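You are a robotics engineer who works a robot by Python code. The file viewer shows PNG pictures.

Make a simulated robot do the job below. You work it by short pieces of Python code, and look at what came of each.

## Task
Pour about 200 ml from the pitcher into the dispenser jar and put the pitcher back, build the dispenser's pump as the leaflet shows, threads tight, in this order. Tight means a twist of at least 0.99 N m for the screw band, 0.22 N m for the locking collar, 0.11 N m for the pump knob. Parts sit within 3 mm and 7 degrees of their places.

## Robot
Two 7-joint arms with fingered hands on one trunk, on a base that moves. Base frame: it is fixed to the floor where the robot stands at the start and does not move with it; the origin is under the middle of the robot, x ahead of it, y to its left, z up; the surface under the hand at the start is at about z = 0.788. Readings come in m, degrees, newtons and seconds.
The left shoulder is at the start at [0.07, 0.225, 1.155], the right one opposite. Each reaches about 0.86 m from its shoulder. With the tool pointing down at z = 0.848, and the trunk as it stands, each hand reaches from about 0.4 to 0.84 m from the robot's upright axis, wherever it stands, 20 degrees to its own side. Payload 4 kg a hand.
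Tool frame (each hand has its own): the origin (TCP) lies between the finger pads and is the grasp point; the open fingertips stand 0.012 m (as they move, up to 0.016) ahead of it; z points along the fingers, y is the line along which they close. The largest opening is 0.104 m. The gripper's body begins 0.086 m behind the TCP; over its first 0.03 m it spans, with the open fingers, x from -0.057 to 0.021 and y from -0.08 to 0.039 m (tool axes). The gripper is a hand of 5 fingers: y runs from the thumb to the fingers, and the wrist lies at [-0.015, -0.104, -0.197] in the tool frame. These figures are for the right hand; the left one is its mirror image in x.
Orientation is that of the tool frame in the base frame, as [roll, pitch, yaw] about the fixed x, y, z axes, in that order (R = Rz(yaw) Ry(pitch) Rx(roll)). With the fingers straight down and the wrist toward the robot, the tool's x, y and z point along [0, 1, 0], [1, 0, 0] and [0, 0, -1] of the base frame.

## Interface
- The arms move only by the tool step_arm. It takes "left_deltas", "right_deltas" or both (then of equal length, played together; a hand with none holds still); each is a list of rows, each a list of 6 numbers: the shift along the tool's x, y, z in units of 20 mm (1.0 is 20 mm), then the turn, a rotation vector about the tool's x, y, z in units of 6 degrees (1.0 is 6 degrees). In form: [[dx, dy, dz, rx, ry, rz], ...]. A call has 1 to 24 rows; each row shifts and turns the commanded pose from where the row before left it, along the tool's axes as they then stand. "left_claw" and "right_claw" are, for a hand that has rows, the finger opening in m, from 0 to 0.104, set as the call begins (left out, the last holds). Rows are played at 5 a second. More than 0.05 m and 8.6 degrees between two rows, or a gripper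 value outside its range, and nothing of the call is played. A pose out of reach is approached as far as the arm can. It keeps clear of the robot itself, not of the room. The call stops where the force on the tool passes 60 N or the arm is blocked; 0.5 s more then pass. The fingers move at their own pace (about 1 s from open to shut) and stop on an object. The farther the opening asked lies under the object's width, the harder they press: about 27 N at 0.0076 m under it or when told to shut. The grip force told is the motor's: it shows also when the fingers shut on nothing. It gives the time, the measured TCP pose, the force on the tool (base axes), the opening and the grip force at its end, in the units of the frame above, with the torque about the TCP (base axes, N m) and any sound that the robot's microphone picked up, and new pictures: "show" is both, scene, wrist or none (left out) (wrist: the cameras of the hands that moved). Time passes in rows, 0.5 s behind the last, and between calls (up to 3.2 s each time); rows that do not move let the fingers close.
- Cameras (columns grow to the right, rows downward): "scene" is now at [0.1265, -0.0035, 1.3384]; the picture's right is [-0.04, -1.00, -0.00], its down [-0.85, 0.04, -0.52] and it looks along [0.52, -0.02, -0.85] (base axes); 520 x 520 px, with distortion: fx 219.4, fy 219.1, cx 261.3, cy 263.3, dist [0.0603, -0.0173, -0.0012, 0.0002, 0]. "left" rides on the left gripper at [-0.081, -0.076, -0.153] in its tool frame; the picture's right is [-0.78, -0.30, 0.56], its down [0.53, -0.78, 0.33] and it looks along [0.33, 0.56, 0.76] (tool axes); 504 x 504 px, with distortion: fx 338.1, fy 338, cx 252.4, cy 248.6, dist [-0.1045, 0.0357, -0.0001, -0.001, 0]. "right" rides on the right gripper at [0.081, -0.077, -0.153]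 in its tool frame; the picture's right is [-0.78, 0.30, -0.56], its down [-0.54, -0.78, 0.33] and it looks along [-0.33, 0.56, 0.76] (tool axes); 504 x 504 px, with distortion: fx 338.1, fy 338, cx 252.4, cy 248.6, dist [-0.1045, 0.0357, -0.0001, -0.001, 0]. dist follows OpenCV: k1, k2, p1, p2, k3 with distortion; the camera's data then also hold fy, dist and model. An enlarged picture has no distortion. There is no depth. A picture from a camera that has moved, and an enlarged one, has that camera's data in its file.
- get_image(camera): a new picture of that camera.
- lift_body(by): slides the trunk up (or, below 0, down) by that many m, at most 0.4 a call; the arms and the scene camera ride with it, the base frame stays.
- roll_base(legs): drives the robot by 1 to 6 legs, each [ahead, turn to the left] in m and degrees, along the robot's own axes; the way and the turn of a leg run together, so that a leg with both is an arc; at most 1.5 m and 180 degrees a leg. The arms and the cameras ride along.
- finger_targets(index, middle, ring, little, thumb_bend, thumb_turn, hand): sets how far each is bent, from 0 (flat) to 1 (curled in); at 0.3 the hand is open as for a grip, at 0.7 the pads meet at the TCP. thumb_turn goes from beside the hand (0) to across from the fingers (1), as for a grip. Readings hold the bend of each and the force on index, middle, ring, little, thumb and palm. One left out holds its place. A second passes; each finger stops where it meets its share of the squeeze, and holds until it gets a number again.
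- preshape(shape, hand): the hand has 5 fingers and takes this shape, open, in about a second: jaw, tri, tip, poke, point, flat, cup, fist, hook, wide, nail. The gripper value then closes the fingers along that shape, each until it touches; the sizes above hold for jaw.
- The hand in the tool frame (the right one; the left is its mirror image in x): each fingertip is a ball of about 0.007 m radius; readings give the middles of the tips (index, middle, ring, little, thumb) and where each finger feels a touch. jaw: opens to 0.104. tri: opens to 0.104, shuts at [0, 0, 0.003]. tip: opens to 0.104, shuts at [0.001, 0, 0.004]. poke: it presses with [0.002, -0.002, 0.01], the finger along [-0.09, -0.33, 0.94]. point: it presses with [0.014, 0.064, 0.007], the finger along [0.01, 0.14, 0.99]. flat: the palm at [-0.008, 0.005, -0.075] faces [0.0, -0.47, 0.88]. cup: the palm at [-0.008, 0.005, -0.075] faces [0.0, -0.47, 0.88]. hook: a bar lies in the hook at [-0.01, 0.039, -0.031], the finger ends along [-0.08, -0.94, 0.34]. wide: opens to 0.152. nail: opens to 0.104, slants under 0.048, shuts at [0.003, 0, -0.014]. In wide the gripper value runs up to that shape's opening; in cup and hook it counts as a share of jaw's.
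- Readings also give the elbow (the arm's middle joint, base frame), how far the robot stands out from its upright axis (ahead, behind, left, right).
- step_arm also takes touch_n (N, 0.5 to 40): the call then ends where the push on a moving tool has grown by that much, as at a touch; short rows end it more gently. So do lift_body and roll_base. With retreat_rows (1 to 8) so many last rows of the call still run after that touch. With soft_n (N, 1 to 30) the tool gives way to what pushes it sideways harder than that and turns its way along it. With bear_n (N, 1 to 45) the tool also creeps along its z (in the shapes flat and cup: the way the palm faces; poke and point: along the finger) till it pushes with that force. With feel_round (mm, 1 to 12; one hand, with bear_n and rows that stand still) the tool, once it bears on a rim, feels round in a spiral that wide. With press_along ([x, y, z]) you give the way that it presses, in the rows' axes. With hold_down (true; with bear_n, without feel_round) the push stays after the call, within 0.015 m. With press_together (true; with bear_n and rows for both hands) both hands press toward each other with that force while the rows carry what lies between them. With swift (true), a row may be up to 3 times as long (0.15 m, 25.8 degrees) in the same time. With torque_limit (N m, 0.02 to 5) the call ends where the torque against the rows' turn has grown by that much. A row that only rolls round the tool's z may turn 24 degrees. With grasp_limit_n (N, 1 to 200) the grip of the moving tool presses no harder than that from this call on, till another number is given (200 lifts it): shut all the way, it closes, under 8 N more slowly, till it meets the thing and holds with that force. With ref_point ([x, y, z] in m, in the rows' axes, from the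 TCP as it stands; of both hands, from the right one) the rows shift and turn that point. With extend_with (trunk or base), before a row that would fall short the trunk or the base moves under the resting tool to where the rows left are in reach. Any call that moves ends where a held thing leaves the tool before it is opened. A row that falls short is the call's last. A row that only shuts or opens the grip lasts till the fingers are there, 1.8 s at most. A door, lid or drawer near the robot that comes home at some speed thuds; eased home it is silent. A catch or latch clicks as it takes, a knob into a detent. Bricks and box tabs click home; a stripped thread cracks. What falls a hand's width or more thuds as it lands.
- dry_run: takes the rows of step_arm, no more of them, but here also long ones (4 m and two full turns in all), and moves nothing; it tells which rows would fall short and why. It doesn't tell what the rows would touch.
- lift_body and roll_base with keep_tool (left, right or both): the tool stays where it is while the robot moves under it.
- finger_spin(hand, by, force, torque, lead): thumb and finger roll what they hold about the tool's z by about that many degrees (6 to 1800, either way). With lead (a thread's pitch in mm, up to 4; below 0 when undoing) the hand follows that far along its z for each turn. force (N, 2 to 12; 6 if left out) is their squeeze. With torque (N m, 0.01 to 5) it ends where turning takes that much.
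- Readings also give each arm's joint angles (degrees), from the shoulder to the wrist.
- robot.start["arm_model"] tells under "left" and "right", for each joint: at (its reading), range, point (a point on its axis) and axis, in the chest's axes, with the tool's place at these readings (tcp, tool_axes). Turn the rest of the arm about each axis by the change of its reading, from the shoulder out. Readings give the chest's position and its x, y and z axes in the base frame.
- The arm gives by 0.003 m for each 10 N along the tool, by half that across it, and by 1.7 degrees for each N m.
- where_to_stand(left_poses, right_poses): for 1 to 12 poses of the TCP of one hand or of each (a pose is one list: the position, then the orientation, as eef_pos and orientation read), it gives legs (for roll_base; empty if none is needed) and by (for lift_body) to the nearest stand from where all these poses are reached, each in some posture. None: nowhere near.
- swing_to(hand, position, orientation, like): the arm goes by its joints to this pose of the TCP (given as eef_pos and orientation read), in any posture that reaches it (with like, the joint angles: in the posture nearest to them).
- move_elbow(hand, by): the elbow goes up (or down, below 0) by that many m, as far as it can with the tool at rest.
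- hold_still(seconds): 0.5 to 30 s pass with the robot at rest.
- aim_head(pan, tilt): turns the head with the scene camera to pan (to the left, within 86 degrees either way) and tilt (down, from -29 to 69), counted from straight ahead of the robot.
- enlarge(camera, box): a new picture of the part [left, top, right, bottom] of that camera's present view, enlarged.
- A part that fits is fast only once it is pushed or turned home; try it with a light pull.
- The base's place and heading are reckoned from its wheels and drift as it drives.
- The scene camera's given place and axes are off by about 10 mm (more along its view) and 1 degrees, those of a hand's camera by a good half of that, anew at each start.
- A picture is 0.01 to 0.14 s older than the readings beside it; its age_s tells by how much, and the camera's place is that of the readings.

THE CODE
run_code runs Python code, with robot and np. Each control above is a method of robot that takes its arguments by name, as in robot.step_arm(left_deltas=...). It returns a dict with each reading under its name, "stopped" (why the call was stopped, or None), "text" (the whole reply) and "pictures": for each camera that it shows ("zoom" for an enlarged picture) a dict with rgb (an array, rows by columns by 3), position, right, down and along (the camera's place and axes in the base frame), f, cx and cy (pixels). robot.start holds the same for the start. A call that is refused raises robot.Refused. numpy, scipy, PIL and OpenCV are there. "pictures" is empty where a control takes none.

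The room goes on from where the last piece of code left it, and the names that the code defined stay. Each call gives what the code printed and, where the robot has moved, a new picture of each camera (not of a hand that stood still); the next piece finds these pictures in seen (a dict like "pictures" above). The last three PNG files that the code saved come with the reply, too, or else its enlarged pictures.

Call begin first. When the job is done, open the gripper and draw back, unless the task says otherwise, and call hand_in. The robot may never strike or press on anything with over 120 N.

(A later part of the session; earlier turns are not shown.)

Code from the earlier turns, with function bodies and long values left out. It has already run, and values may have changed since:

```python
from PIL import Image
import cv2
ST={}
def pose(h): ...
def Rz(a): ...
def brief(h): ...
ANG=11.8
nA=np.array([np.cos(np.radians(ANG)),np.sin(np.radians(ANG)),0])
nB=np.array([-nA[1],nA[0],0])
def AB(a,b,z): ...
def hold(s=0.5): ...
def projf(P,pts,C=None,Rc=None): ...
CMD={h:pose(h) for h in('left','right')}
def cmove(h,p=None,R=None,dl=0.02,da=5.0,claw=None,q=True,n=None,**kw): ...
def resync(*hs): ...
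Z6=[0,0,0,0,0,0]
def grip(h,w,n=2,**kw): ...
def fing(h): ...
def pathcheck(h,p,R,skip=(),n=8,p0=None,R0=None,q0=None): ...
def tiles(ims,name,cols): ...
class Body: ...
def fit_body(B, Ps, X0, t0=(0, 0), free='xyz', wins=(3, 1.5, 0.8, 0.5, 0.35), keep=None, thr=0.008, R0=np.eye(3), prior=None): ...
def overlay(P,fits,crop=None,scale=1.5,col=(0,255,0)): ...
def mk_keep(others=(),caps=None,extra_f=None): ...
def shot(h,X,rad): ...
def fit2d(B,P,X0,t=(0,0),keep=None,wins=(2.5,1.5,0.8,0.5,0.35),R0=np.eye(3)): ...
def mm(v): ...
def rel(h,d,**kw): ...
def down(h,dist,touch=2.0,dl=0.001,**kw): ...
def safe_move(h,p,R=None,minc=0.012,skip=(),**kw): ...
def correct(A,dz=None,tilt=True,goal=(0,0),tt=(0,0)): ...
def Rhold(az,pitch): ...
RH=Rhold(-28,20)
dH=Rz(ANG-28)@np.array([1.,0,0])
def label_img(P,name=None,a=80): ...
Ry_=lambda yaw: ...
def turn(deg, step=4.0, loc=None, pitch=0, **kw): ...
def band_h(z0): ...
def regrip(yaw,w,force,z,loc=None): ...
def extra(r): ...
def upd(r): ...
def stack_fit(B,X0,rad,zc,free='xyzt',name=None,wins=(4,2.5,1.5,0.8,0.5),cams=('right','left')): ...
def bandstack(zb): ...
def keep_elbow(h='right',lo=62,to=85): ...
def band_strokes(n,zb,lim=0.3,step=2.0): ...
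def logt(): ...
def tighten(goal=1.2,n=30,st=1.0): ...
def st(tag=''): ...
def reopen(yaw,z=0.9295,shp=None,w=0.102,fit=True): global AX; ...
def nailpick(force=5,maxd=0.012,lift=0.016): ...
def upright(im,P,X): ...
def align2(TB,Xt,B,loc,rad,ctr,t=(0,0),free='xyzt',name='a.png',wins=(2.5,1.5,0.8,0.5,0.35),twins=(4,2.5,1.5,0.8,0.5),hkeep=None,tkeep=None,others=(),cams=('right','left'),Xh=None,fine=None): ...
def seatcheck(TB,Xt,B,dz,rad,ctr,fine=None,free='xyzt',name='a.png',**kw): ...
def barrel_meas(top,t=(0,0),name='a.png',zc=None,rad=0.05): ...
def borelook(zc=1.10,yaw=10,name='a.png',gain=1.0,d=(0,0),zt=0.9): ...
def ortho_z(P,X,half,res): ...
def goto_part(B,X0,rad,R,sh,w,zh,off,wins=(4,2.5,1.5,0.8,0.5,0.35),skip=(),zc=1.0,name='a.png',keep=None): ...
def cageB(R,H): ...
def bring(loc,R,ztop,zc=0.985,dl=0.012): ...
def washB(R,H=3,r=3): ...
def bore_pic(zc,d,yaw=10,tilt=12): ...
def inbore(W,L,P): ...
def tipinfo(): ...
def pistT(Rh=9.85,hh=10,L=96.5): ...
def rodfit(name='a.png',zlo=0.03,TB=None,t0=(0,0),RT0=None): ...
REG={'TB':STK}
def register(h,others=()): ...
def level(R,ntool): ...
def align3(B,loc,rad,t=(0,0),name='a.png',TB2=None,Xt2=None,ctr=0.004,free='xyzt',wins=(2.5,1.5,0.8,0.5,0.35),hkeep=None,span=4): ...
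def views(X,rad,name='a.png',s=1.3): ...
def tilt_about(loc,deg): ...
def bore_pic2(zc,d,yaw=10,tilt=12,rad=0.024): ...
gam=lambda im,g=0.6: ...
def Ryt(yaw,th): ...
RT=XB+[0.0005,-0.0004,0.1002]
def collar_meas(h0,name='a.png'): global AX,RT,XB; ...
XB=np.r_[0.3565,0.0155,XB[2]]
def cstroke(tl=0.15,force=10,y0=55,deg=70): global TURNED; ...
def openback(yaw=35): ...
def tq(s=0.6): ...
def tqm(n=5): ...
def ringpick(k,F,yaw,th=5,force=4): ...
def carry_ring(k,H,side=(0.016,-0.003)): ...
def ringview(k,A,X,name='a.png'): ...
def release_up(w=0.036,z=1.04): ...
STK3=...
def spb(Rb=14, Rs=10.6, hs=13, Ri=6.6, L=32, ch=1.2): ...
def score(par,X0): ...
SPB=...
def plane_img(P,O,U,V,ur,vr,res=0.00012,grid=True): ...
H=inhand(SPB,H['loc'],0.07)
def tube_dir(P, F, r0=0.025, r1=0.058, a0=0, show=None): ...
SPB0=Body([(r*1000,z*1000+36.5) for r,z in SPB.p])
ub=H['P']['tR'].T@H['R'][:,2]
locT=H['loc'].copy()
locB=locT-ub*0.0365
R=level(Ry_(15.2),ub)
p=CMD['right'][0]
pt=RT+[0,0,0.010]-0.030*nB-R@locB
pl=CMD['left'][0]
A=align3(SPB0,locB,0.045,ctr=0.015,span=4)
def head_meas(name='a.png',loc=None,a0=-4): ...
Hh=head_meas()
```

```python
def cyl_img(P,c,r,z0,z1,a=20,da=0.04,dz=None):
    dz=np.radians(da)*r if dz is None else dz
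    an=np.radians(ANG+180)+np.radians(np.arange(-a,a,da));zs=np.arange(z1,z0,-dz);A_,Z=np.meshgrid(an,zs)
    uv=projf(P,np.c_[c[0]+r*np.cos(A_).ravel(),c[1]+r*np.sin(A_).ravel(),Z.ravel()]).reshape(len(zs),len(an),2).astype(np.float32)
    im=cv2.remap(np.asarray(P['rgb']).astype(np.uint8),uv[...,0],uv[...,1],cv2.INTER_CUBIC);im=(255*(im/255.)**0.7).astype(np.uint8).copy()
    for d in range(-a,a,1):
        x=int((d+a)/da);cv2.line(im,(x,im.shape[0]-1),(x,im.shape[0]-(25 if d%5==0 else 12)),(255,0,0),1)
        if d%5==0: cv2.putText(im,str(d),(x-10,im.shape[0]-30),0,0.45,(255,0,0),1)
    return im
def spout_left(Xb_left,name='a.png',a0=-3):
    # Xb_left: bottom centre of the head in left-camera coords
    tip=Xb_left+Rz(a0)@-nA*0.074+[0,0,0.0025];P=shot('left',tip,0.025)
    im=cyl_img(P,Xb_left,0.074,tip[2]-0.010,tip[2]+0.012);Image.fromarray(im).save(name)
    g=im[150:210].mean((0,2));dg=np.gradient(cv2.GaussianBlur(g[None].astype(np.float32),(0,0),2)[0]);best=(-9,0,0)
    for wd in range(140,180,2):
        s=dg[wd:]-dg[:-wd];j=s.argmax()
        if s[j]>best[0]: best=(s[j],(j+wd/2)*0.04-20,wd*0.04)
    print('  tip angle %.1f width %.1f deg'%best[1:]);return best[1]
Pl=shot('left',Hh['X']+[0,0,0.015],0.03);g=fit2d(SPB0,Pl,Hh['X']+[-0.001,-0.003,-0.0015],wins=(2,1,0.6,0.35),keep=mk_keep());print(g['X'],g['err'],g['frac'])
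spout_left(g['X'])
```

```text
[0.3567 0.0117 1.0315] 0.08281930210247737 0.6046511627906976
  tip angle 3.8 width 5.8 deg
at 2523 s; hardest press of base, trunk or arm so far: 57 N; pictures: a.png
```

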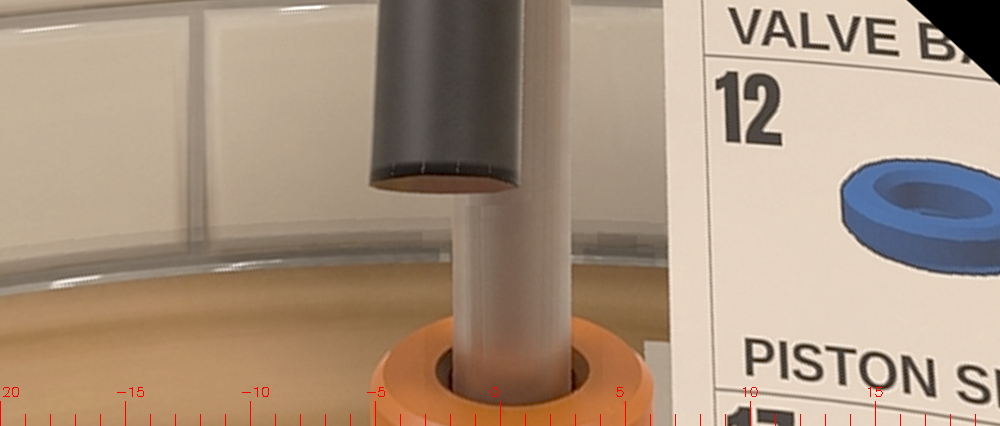

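```python
LOC=A['loc'].copy()
turn(1.6,step=1.6,loc=LOC)
rel('right',[0.0003,0,0],dl=0.001)
z0=pose('right')[0][2]
hit=down('right',0.018,touch=2.5,dl=0.001);fing('right');print('went',(z0-pose('right')[0][2])*1e3)
Hh=head_meas()
Ps=views(RT+[0,0,-0.005],0.03,'b.png')
```

```text
turned 1.6 z=1.0662 F=[0.1, -0.4, -0.1] M=[0.01, 0.0, 0.0] Ml=[0.03, -0.02, 0.01] ff=[6.4, 2.5, 0.0, 0.1, 8.5, 0.0]
   ['stopped in row 10 (right hand): the force on the tool changed by as much as was asked; the commanded pose now ']
  down: hit=True z=1.0582 F=[-0.6, -0.5, 0.5] ff=[6.4, 2.8, 0.0, 0.0, 8.7, 0.0]
  right w=0.012 g=9.1 ff=[6.4, 2.8, 0.0, 0.0, 8.7, 0.0] bend=[0.66, 0.67, 1.0, 1.0, 0.64, 1.0] F=[-0.6, -0.5, 0.5] M=[0.03, 0.02, -0.01]
   tips=[[0.0088, 0.011, 0.004], [-0.0091, 0.0108, 0.0047], [-0.0251, -0.0049, -0.0653], [-0.0371, -0.0048, -0.07], [-0.0003, -0.0162, 0.003]] {'right_touch': [[0.0066, 0.0067, 0.0042], [-0.0056, 0.0067, 0.0024], None, None, [0.0001, -0.0108, 0.0034]]}
went 7.900000000000018
  target [0.359  0.0144 0.929 ] L-R [-0.77 -2.38 -1.58] fine [] err [(0.33, 0.87), (0.27, 0.85)] 
  held-target mm [-1.35  0.48 98.54] tilt [-0.3  0.6] res [0.13 0.13] err 0.19 frac 0.79 loc [ 2.29 -3.33 30.73]
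  tube -3.3 slope -3.2 spread 0.48 width 78.0
at 2526 s; hardest press of base, trunk or arm so far: 57 N; pictures: scene, right, a.png, b.png
```

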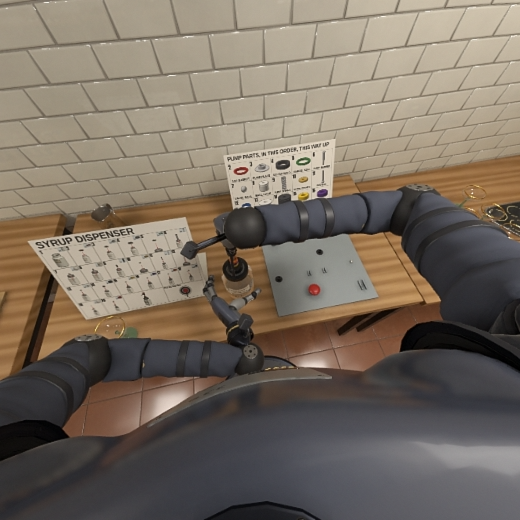

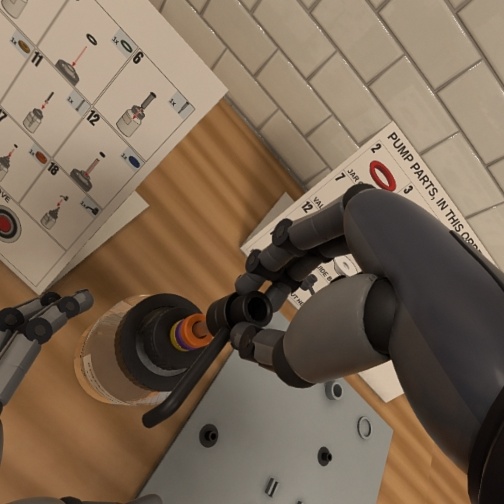

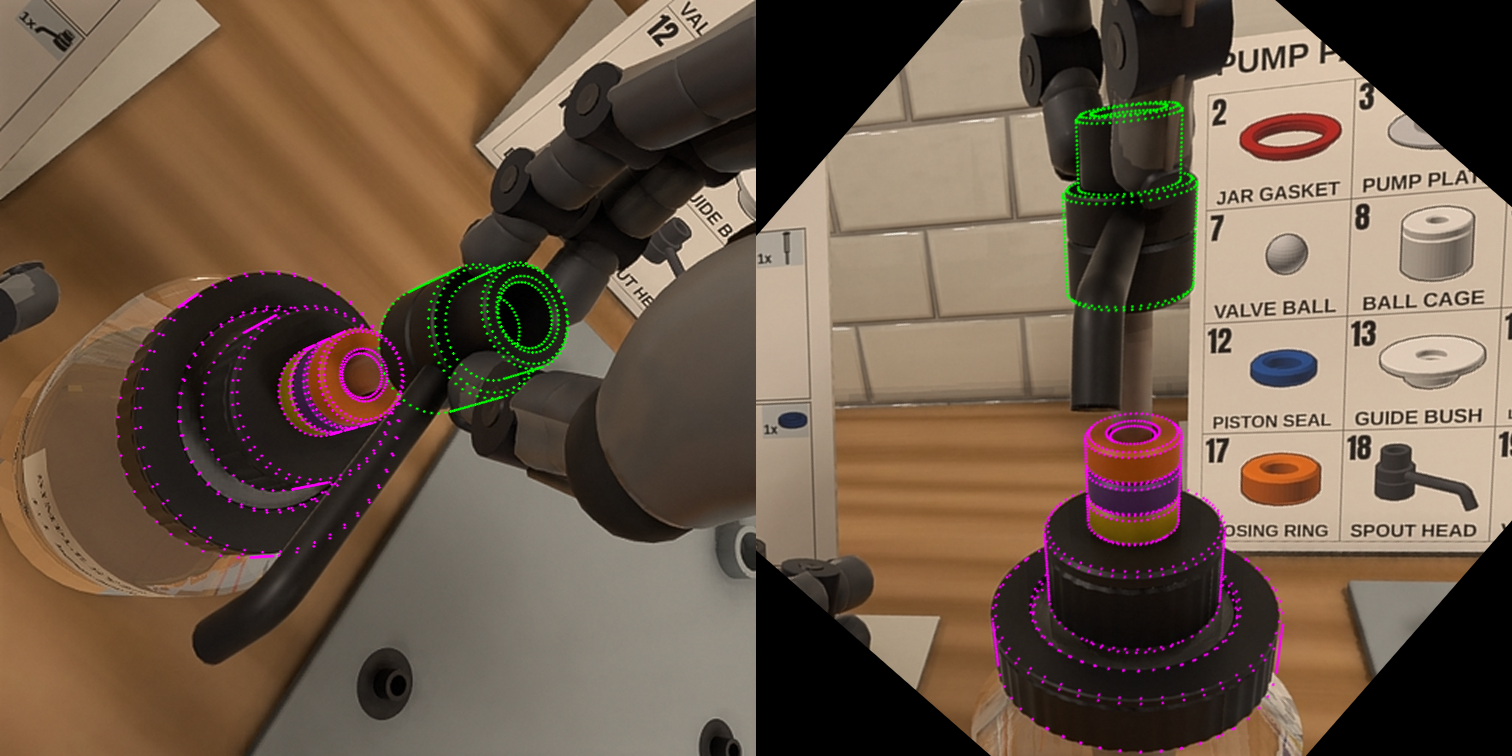

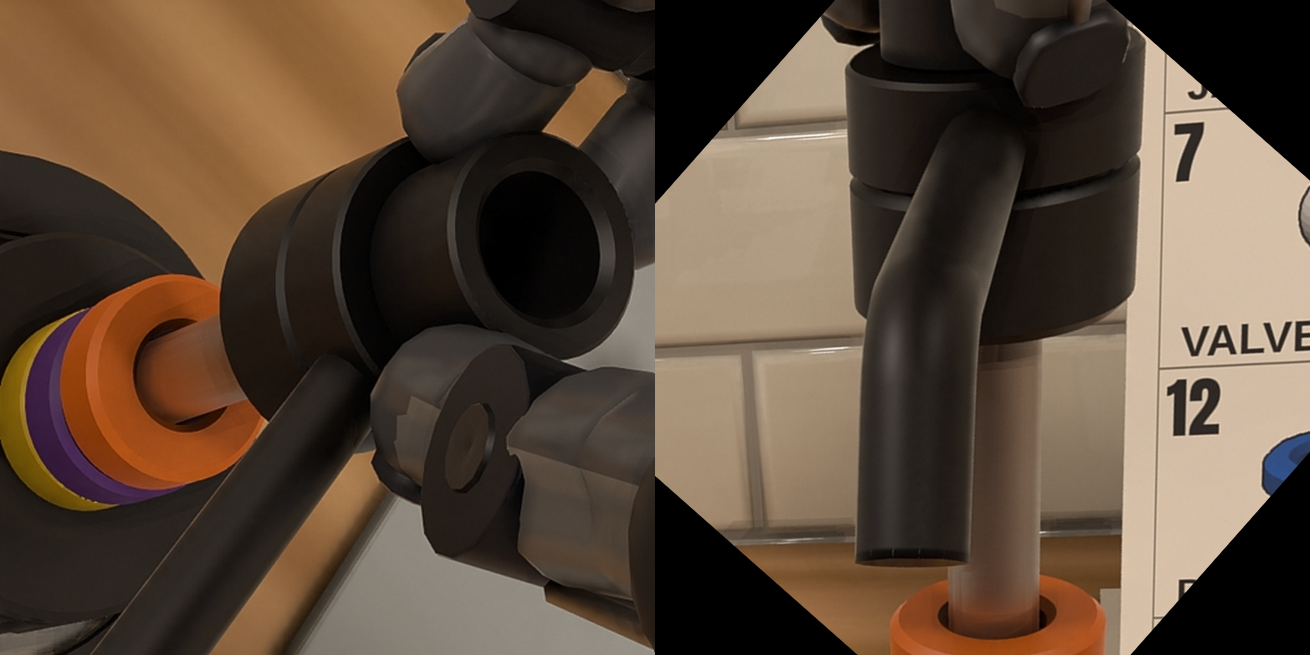

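```python
XL=Hh['T']['X']+np.array([-0.00077,-0.00238,-0.00158])
Pl=shot('left',RT+[0,0,0.015],0.03);gL=fit2d(SPB0,Pl,XL+Hh['d'],wins=(2,1,0.6,0.35),keep=mk_keep());print(mm(gL['X']-XL))
def headz(pred):
    global gL
    Pl=shot('left',gL['X']+[0,0,0.018],0.03);C=[]
    for dz in(-1.5,0,1.5):
        try: g=fit_body(SPB0,[Pl],gL['X']+[0,0,pred+dz*1e-3],free='yz',wins=(1.5,0.8,0.5,0.35),keep=mk_keep());C.append((g['frac']-g['err'],g))
        except Exception as e: pass
    g=max(C,key=lambda c:c[0])[1];gL=g;gL['P']=Pl;return mm(g['X']-XL),round(g['frac'],2)
for i in range(8):
    z1=pose('right')[0][2]
    r=rel('right',[0,0,-0.001],dl=0.001);e=extra(r);r=hold(0.6);e+=extra(r)
    print(i,'z %.4f'%pose('right')[0][2],ST['right_wrist_force'],ST['right_moment'],headz(pose('right')[0][2]-z1),ST['right_finger forces'],e)
    if ST['right_wrist_force'][2]>10 or e: break
Image.fromarray(upright(overlay(gL['P'],[gL]),gL['P'],gL['X'])).save('a.png')
```

```text
[-1.21 -0.06 98.61]
0 z 1.0579 [-0.1, 0.4, 2.6] [0.03, -0.03, -0.02] (array([-1.21, -0.09, 98.56]), 0.67) [6.4, 3.5, 0.1, 0.0, 8.9, 0.0] []
1 z 1.0571 [-0.3, -0.4, 4.0] [0.03, -0.01, 0.01] (array([-1.21, -0.  , 98.22]), 0.64) [6.4, 4.2, 0.1, 0.1, 9.1, 0.0] []
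2 z 1.0568 [-0.1, -0.2, 4.3] [0.0, 0.0, -0.01] (array([-1.21,  0.12, 98.06]), 0.63) [6.3, 4.2, 0.0, 0.0, 9.1, 0.0] []
3 z 1.0567 [-0.6, 0.4, 4.3] [0.0, 0.01, 0.0] (array([-1.21,  0.06, 97.88]), 0.67) [6.4, 4.4, 0.0, 0.0, 9.3, 0.0] []
4 z 1.0558 [-0.1, -0.7, 3.4] [0.0, 0.0, -0.01] (array([-1.21,  0.11, 95.89]), 0.68) [6.3, 3.9, 0.0, 0.0, 9.1, 0.1] []
5 z 1.0544 [0.6, -0.8, 3.9] [0.01, 0.01, -0.03] (array([-1.21,  0.1 , 95.41]), 0.68) [6.5, 4.2, 0.1, 0.0, 9.1, 0.1] []
6 z 1.0544 [0.4, -1.1, 5.8] [-0.02, 0.01, 0.0] (array([-1.21,  0.27, 94.74]), 0.72) [6.3, 5.0, 0.1, 0.1, 9.3, 0.0] []
7 z 1.0541 [0.1, -0.6, 6.2] [-0.01, 0.01, -0.03] (array([-1.21,  0.31, 94.57]), 0.65) [6.3, 5.3, 0.0, 0.1, 9.4, 0.1] []
at 2535 s; hardest press of base, trunk or arm so far: 57 N; pictures: scene, right, a.png
```

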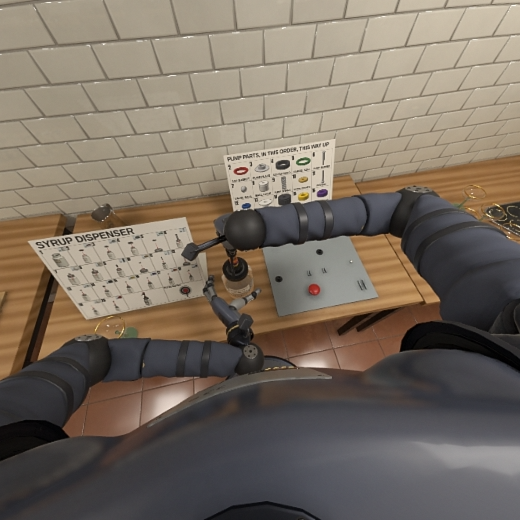

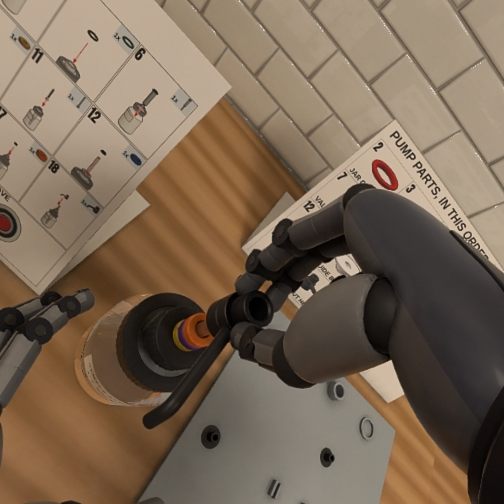

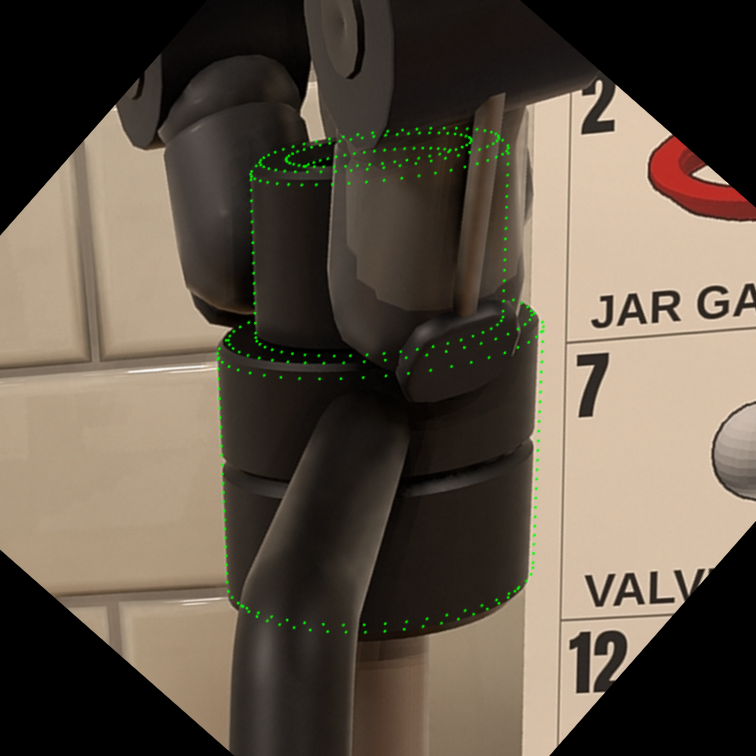

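```python
for i in range(12):
    z1=pose('right')[0][2]
    r=rel('right',[0,0,-0.001],dl=0.001);e=extra(r);r=hold(0.6);e+=extra(r)
    print(i,'z %.4f'%pose('right')[0][2],ST['right_wrist_force'],ST['right_moment'],headz(pose('right')[0][2]-z1),ST['right_finger forces'],e)
    if ST['right_wrist_force'][2]>12 or e: break
Image.fromarray(upright(overlay(gL['P'],[gL]),gL['P'],gL['X'])).save('a.png')
```

```text
0 z 1.0531 [-0.1, 0.0, 6.4] [-0.03, 0.01, -0.02] (array([-1.21,  0.8 , 94.12]), 0.69) [6.4, 5.9, 0.0, 0.0, 9.6, 0.1] []
1 z 1.0523 [0.0, 0.5, 7.7] [0.02, 0.01, -0.01] (array([-1.21,  0.42, 94.42]), 0.6) [6.5, 6.2, 0.1, 0.0, 9.8, 0.0] []
2 z 1.0516 [0.4, 0.1, 8.6] [-0.02, 0.0, 0.02] (array([-1.21,  0.64, 93.63]), 0.67) [6.4, 6.8, 0.0, 0.0, 10.0, 0.0] []
3 z 1.0513 [0.4, -0.6, 9.4] [-0.01, -0.02, 0.01] (array([-1.21,  0.44, 93.45]), 0.62) [6.4, 6.9, 0.0, 0.0, 10.1, 0.1] []
4 z 1.0517 [0.6, 0.1, 11.1] [-0.02, 0.02, 0.04] (array([-1.21,  0.73, 93.54]), 0.56) [6.3, 7.5, 0.0, 0.1, 10.5, 0.1] []
5 z 1.0516 [0.6, 0.8, 11.9] [-0.03, -0.01, 0.0] (array([-1.21,  0.47, 93.15]), 0.54) [6.4, 8.2, 0.0, 0.1, 10.8, 0.0] []
6 z 1.0514 [0.5, -0.8, 12.8] [-0.06, 0.01, 0.03] (array([-1.21,  0.82, 92.34]), 0.64) [8.3, 9.2, 0.0, 0.0, 10.8, 0.1] []
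at 2543 s; hardest press of base, trunk or arm so far: 57 N; pictures: scene, a.png
```

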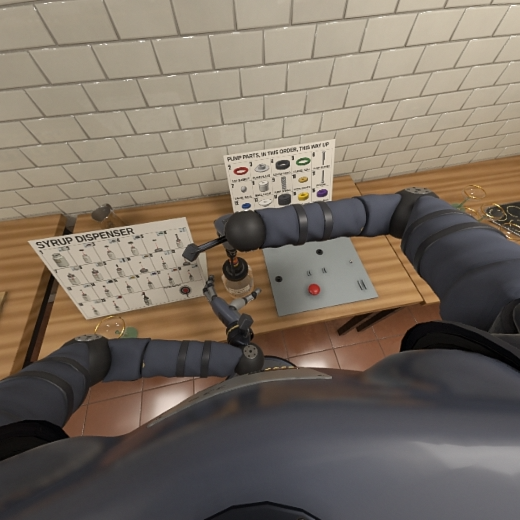

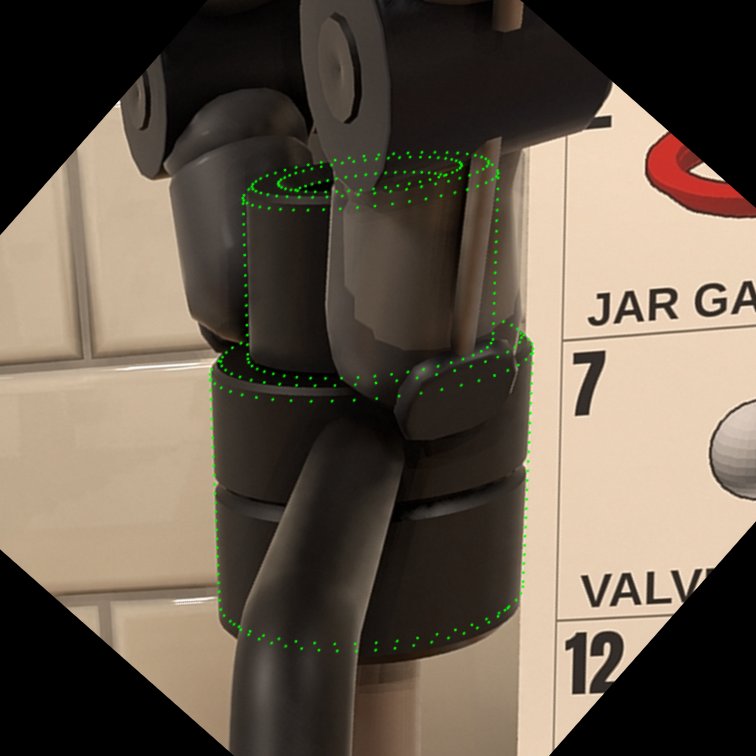

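```python
for i in range(12):
    z1=pose('right')[0][2]
    r=rel('right',[0,0,0.0015 if ST['right_wrist_force'][2]>3 else 0.001],dl=0.0015);e=extra(r);r=hold(0.6);e+=extra(r)
    print(i,'z %.4f'%pose('right')[0][2],ST['right_wrist_force'],ST['right_moment'],headz(pose('right')[0][2]-z1),ST['right_finger forces'],e)
    if ST['right_wrist_force'][2]<0.3 or e: break
Image.fromarray(upright(overlay(gL['P'],[gL]),gL['P'],gL['X'])).save('a.png')
```

```text
0 z 1.0515 [-0.8, 0.7, 12.1] [-0.02, -0.01, -0.01] (array([-1.21,  0.49, 92.4 ]), 0.6) [8.3, 8.6, 0.1, 0.1, 10.3, 0.0] []
1 z 1.0517 [0.1, -0.7, 9.2] [0.0, 0.01, 0.0] (array([-1.21,  0.55, 92.4 ]), 0.64) [7.8, 7.4, 0.0, 0.0, 9.5, 0.0] []
2 z 1.0520 [0.0, 0.1, 5.4] [-0.01, 0.02, 0.01] (array([-1.21,  0.01, 92.45]), 0.62) [7.8, 6.0, 0.1, 0.1, 9.0, 0.0] []
3 z 1.0521 [-0.7, -0.5, 4.9] [-0.02, -0.01, 0.0] (array([-1.21, -0.11, 92.48]), 0.6) [7.6, 5.0, 0.1, 0.1, 8.8, 0.0] []
4 z 1.0539 [0.0, 0.1, 1.8] [-0.03, 0.01, 0.0] (array([-1.21, -0.57, 92.35]), 0.48) [6.5, 4.5, 0.1, 0.0, 8.7, 0.1] []
5 z 1.0539 [1.0, 0.5, 0.3] [0.0, -0.02, 0.01] (array([-1.21, -0.43, 91.9 ]), 0.61) [6.4, 4.3, 0.1, 0.1, 8.5, 0.0] []
6 z 1.0530 [0.2, -0.3, -0.6] [-0.03, 0.0, 0.05] (array([-1.21,  0.28, 92.93]), 0.56) [6.3, 2.2, 0.0, 0.0, 7.9, 0.1] []
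at 2551 s; hardest press of base, trunk or arm so far: 57 N; pictures: scene, a.png
```

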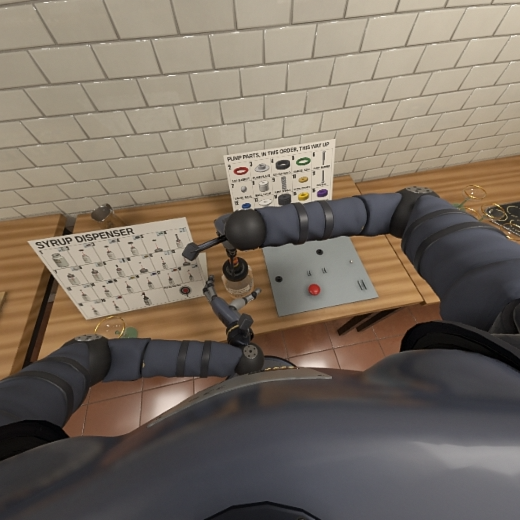

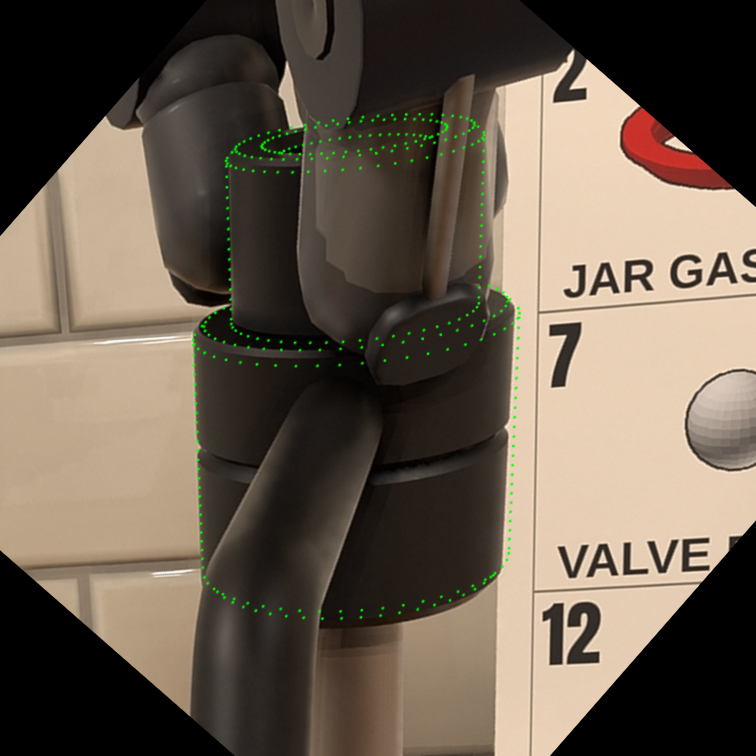

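```python
def spout_left(Xb_left,name='a.png',a0=-3):
    tip=Xb_left+Rz(a0)@-nA*0.074+[0,0,0.0025];P=shot('left',tip,0.025)
    im=cyl_img(P,Xb_left,0.074,tip[2]-0.010,tip[2]+0.012);Image.fromarray(im).save(name)
    g=im[110:150].mean((0,2));m=(g<0.5*(np.percentile(g,5)+np.percentile(g,70))).astype(np.float32)
    s=np.convolve(-g,np.ones(150)/150,'same');j=s[100:-100].argmax()+100
    print('  tip angle %.1f'%(j*0.04-20));return j*0.04-20
Hh=head_meas('b.png')
Pl=shot('left',gL['X']+[0,0,0.015],0.03);g=fit2d(SPB0,Pl,gL['X'],wins=(2,1,0.6,0.35),keep=mk_keep());print(mm(g['X']-XL))
spout_left(g['X'])
```

```text
target [0.3606 0.0137 0.9267] L-R [-2.27 -1.07 -0.01] fine [] err [(0.28, 0.87), (0.28, 0.85)] 
  held-target mm [-0.07  0.12 93.27] tilt [0.2 1.3] res [0.03 0.03] err 0.18 frac 0.80 loc [ 1.62 -2.14 32.7 ]
  tube -3.2 slope -3.0 spread 0.55 width 80.0
[-1.23  0.08 92.77]
  tip angle -3.8
at 2552 s; hardest press of base, trunk or arm so far: 57 N; pictures: scene, b.png, a.png
```

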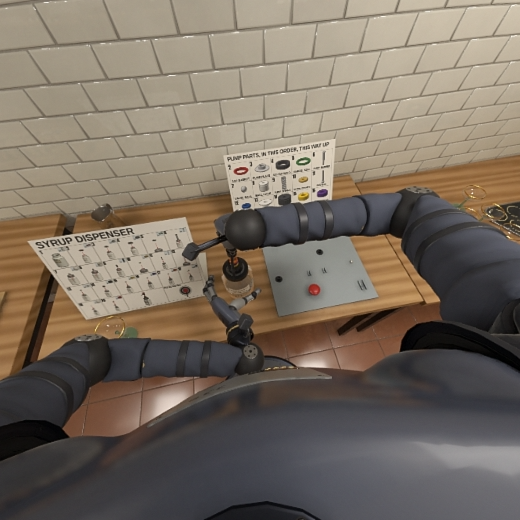

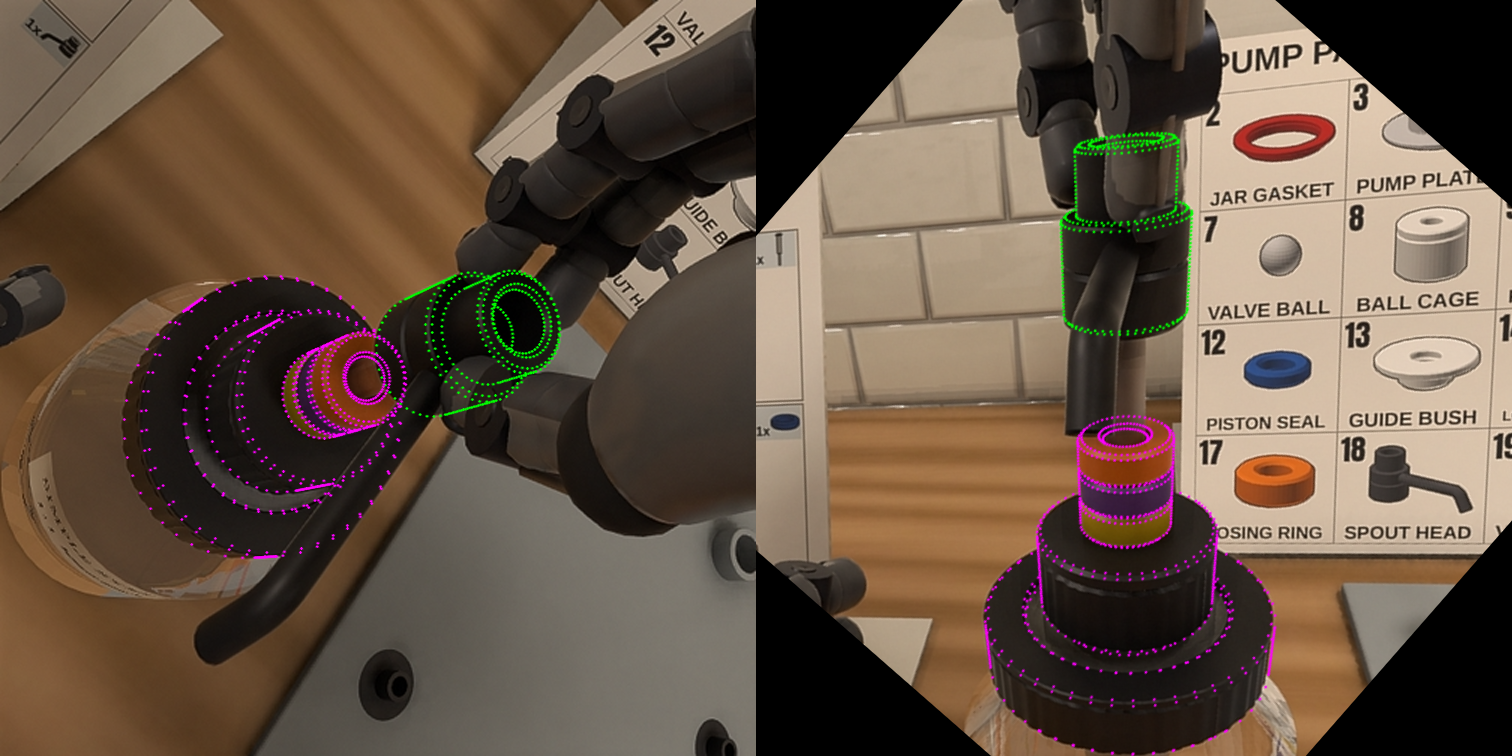

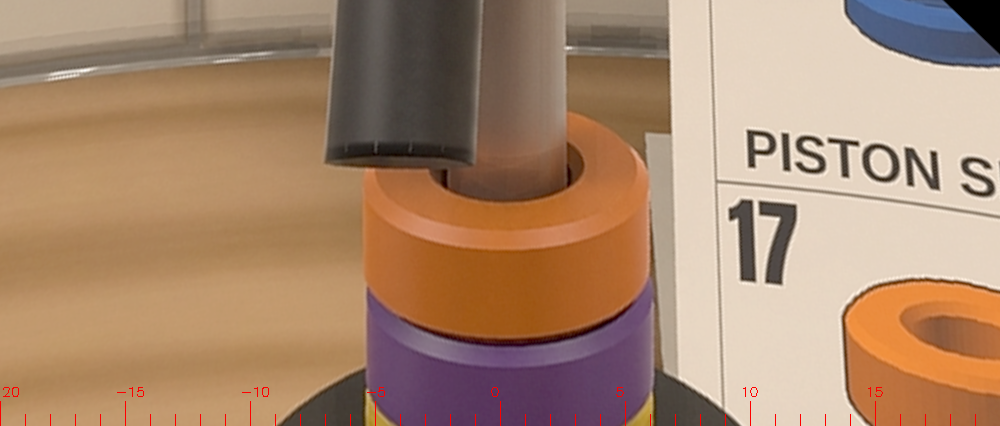

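```python
def hh():
    Hh=align2(STK3,XB,SPB0,None,0.08,ctr=0.075,name=None,Xh=XB+[0,0,HZ[0]*1e-3]);HZ[0]=Hh['d'][2]*1e3;return Hh
HZ=[93.0]
grip('right',0.0,3,grasp_limit_n=18)
for f in(12,16,20,24):
    z1=pose('right')[0][2]
    r=upd(robot.step_arm(right_deltas=[Z6]*10,bear_n=f));e=extra(r);resync('right')
    print(f,'z %.4f'%pose('right')[0][2],ST['right_wrist_force'],ST['right_moment'],ST['right_finger forces'],e)
    HZ[0]+=min(0,(pose('right')[0][2]-z1)*1e3*0.6)
    Hh=hh()
    if e or HZ[0]<84: break
Qs=Hh['Qs'];tiles([overlay(Qs[0],[Hh,Hh['T']],scale=1.5),upright(overlay(Qs[1],[Hh,Hh['T']],scale=1.5),Qs[1],XB)],'a.png',2)
```

```text
right w=0.008 g=17.8 ff=[10.8, 6.8, 0.0, 0.1, 16.6, 0.1] bend=[0.66, 0.66, 1.0, 1.0, 0.65, 1.0] F=[0.4, 0.5, -1.3] M=[-0.03, 0.03, -0.01]
   tips=[[0.0101, 0.0113, 0.0044], [-0.0077, 0.0122, 0.0046], [-0.0251, -0.0049, -0.0653], [-0.0371, -0.0048, -0.07], [-0.0001, -0.0148, 0.0034]] {'right_touch': [[0.008, 0.0066, 0.0045], [-0.0055, 0.0076, 0.0039], None, None, [-0.0006, -0.011, 0.0037]]}
12 z 1.0476 [-0.9, -0.8, 11.1] [-0.02, 0.03, 0.0] [13.8, 12.6, 0.0, 0.0, 21.8, 0.1] ['heard: snap']
  target [0.3607 0.0152 0.9265] L-R [-3.19 -2.39  0.74] fine [] err [(0.33, 0.85), (0.26, 0.83)] 
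  held-target mm [ 0.48  0.71 88.99] tilt [-0.   0.6] res [0.04 0.04] err 0.17 frac 0.77 loc [ 0.99 -2.35 32.32]
at 2555 s; hardest press of base, trunk or arm so far: 57 N; pictures: scene, right, a.png
```

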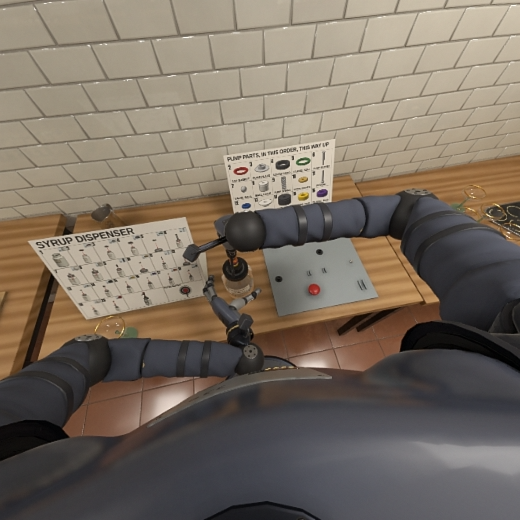

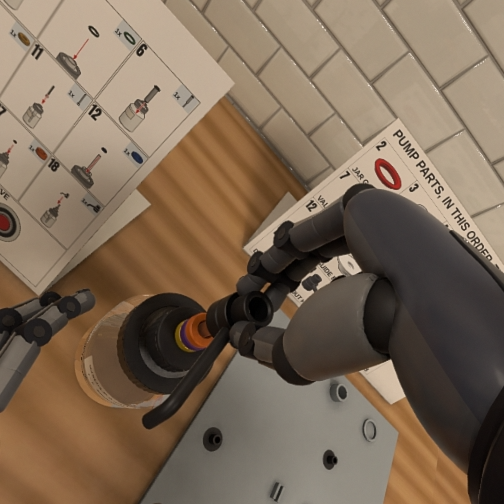

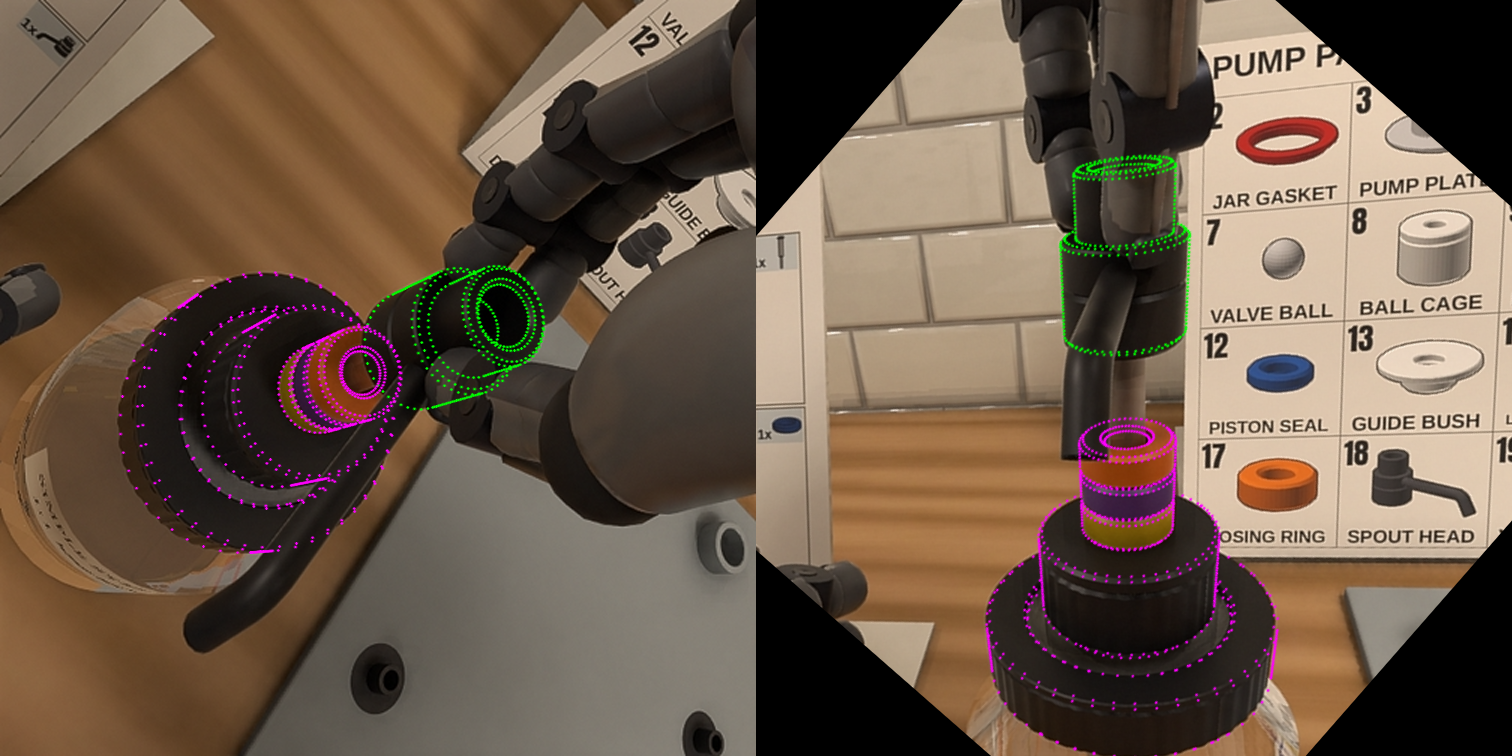

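```python
ST.pop('heard',None)
r=upd(robot.step_arm(right_deltas=[Z6]*8,bear_n=15));e=extra(r);resync('right');print('z %.4f'%pose('right')[0][2],ST['right_wrist_force'],e);Hh=hh()
for i in range(14):
    fz=ST['right_wrist_force'][2]
    r=rel('right',[0,0,0.002 if fz>5 else 0.001],dl=0.002);e=extra(r);r=hold(0.6);e+=extra(r)
    print(i,'z %.4f'%pose('right')[0][2],ST['right_wrist_force'],e)
    if ST['right_wrist_force'][2]<-3 or e: break
Hh=hh()
Qs=Hh['Qs'];tiles([overlay(Qs[0],[Hh,Hh['T']],scale=1.5),upright(overlay(Qs[1],[Hh,Hh['T']],scale=1.5),Qs[1],XB)],'a.png',2)
```

```text
z 1.0471 [-0.4, -0.9, 13.8] []
  target [0.3605 0.0143 0.9272] L-R [-3.24 -1.36  0.17] fine [] err [(0.35, 0.86), (0.26, 0.83)] 
  held-target mm [ 0.18  0.41 88.51] tilt [0.3 1.6] res [0.05 0.05] err 0.18 frac 0.78 loc [ 0.86 -3.32 31.52]
0 z 1.0471 [0.6, -0.9, 12.2] []
1 z 1.0472 [-0.7, -0.8, 9.8] []
2 z 1.0476 [-1.3, 0.4, 4.5] []
3 z 1.0485 [-0.5, 1.5, 4.2] []
4 z 1.0495 [-0.1, -0.4, 3.3] []
5 z 1.0496 [1.1, -1.0, 0.7] []
6 z 1.0496 [-0.4, 0.7, 0.8] []
7 z 1.0497 [0.6, -0.4, 0.0] []
8 z 1.0516 [-0.5, -0.3, -1.9] []
9 z 1.0519 [-0.5, -0.8, -4.3] []
  target [0.3612 0.0145 0.9284] L-R [-3.29 -1.76 -1.71] fine [] err [(0.32, 0.91), (0.25, 0.84)] 
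  held-target mm [ 1.28 -0.41 89.08] tilt [ 0.1 -1.6] res [0.62 0.62] err 0.30 frac 0.60 loc [ 0.39 -2.3  33.92]
at 2570 s; hardest press of base, trunk or arm so far: 57 N; pictures: scene, a.png
```

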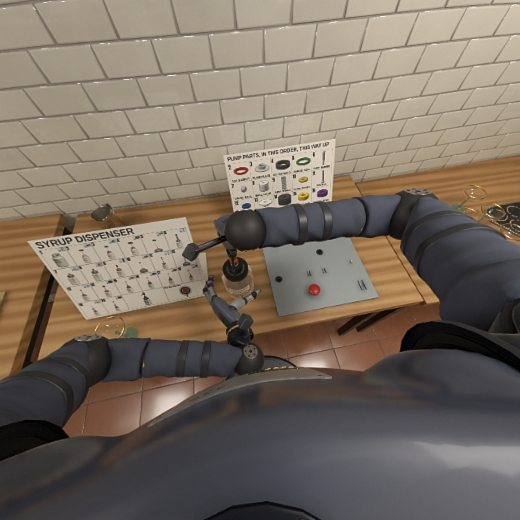

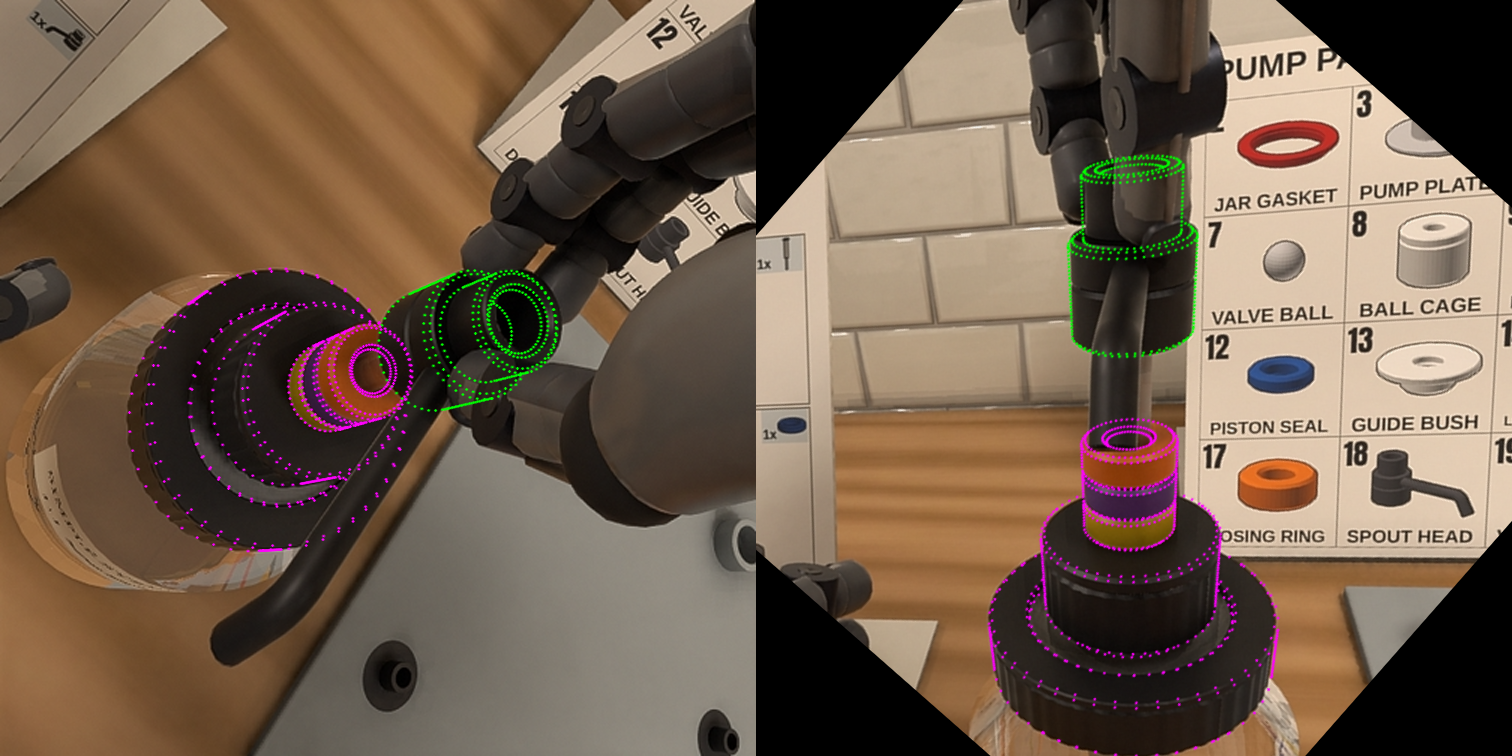

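```python
rel('right',[0,0,-0.002],dl=0.001);hold();print(ST['right_wrist_force'])
grip('right',0.0,3,grasp_limit_n=10);hold();print(ST['right_wrist_force'])
AX=XB+[0.0004,0,0]
def spout_ang(name='a.png'):
    Hh=hh();P=Hh['Qs'][1];Pl=shot('left',XB+[0,0,0.105],0.03);g=fit2d(SPB0,Pl,XB+[-0.003,-0.0015,0.0895],wins=(3,2,1,0.6,0.35),keep=mk_keep())
    a=spout_left(g['X'],name);top=dict(X=Hh['X']+Hh['R'][:,2]*0.0365,R=Hh['R'])
    Pw=shot('right',top['X']-0.035*nA-[0,0,0.02],0.05);aT=tube_dir(Pw,top,a0=round(a));return a,aT
print(spout_ang());tqm(4)
LOC=np.array([0.001,-0.0025,0.0325])
turn(3,step=1,loc=LOC);tqm(4)
print(spout_ang())
```

```text
[-1.0, 0.7, -1.2]
  right w=0.0088 g=9.6 ff=[7.0, 4.8, 0.1, 0.1, 10.9, 0.0] bend=[0.66, 0.67, 1.0, 1.0, 0.65, 1.0] F=[0.4, -0.6, -0.9] M=[0.01, -0.06, -0.01]
   tips=[[0.0094, 0.0112, 0.003], [-0.0094, 0.0112, 0.0045], [-0.0251, -0.0049, -0.0653], [-0.0371, -0.0048, -0.07], [0.0, -0.0164, 0.004]] {'right_touch': [[0.0078, 0.0071, 0.0046], [-0.006, 0.007, 0.0055], None, None, [0.0005, -0.0107, 0.0039]]}
[0.4, 0.6, -1.0]
  target [0.361  0.0145 0.9285] L-R [-3.05 -1.66 -1.86] fine [] err [(0.33, 0.88), (0.28, 0.84)] 
  held-target mm [-0.58  0.31 89.56] tilt [-0.   1.2] res [0.21 0.21] err 0.19 frac 0.78 loc [ 1.42 -2.93 32.75]
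  tip angle -1.8
  tube -1.4 slope -1.3 spread 0.62 width 80.0
(np.float64(-1.8399999999999999), np.float64(-1.3749799259826085))
   T=-0.017 [-0.01, 0.001, -0.041, -0.018] left 0.018 yaw 13.9 [] [6.8, 4.0, 0.0, 0.0, 9.6, 0.0]
  turned 3.0 z=1.0514 F=[0.5, 1.0, -0.8] M=[0.04, -0.01, 0.0] Ml=[0.01, 0.01, 0.04] ff=[6.7, 4.0, 0.1, 0.1, 9.6, 0.1]
   T=0.002 [-0.009, -0.0, 0.019, -0.001] left -0.019 yaw 10.9 [] [7.3, 4.4, 0.0, 0.0, 10.3, 0.0]
  target [0.361  0.0145 0.9283] L-R [-3.09 -1.78 -1.53] fine [] err [(0.36, 0.89), (0.28, 0.84)] 
  held-target mm [-0.04  0.52 89.32] tilt [-0.1  1.8] res [0.15 0.15] err 0.16 frac 0.75 loc [ 1.6  -2.95 32.81]
  tip angle -5.3
  tube -4.9 slope -3.7 spread 2.25 width 80.0
(np.float64(-5.32), np.float64(-4.8830700000634755))
at 2579 s; hardest press of base, trunk or arm so far: 57 N; pictures: scene, right, a.png
```

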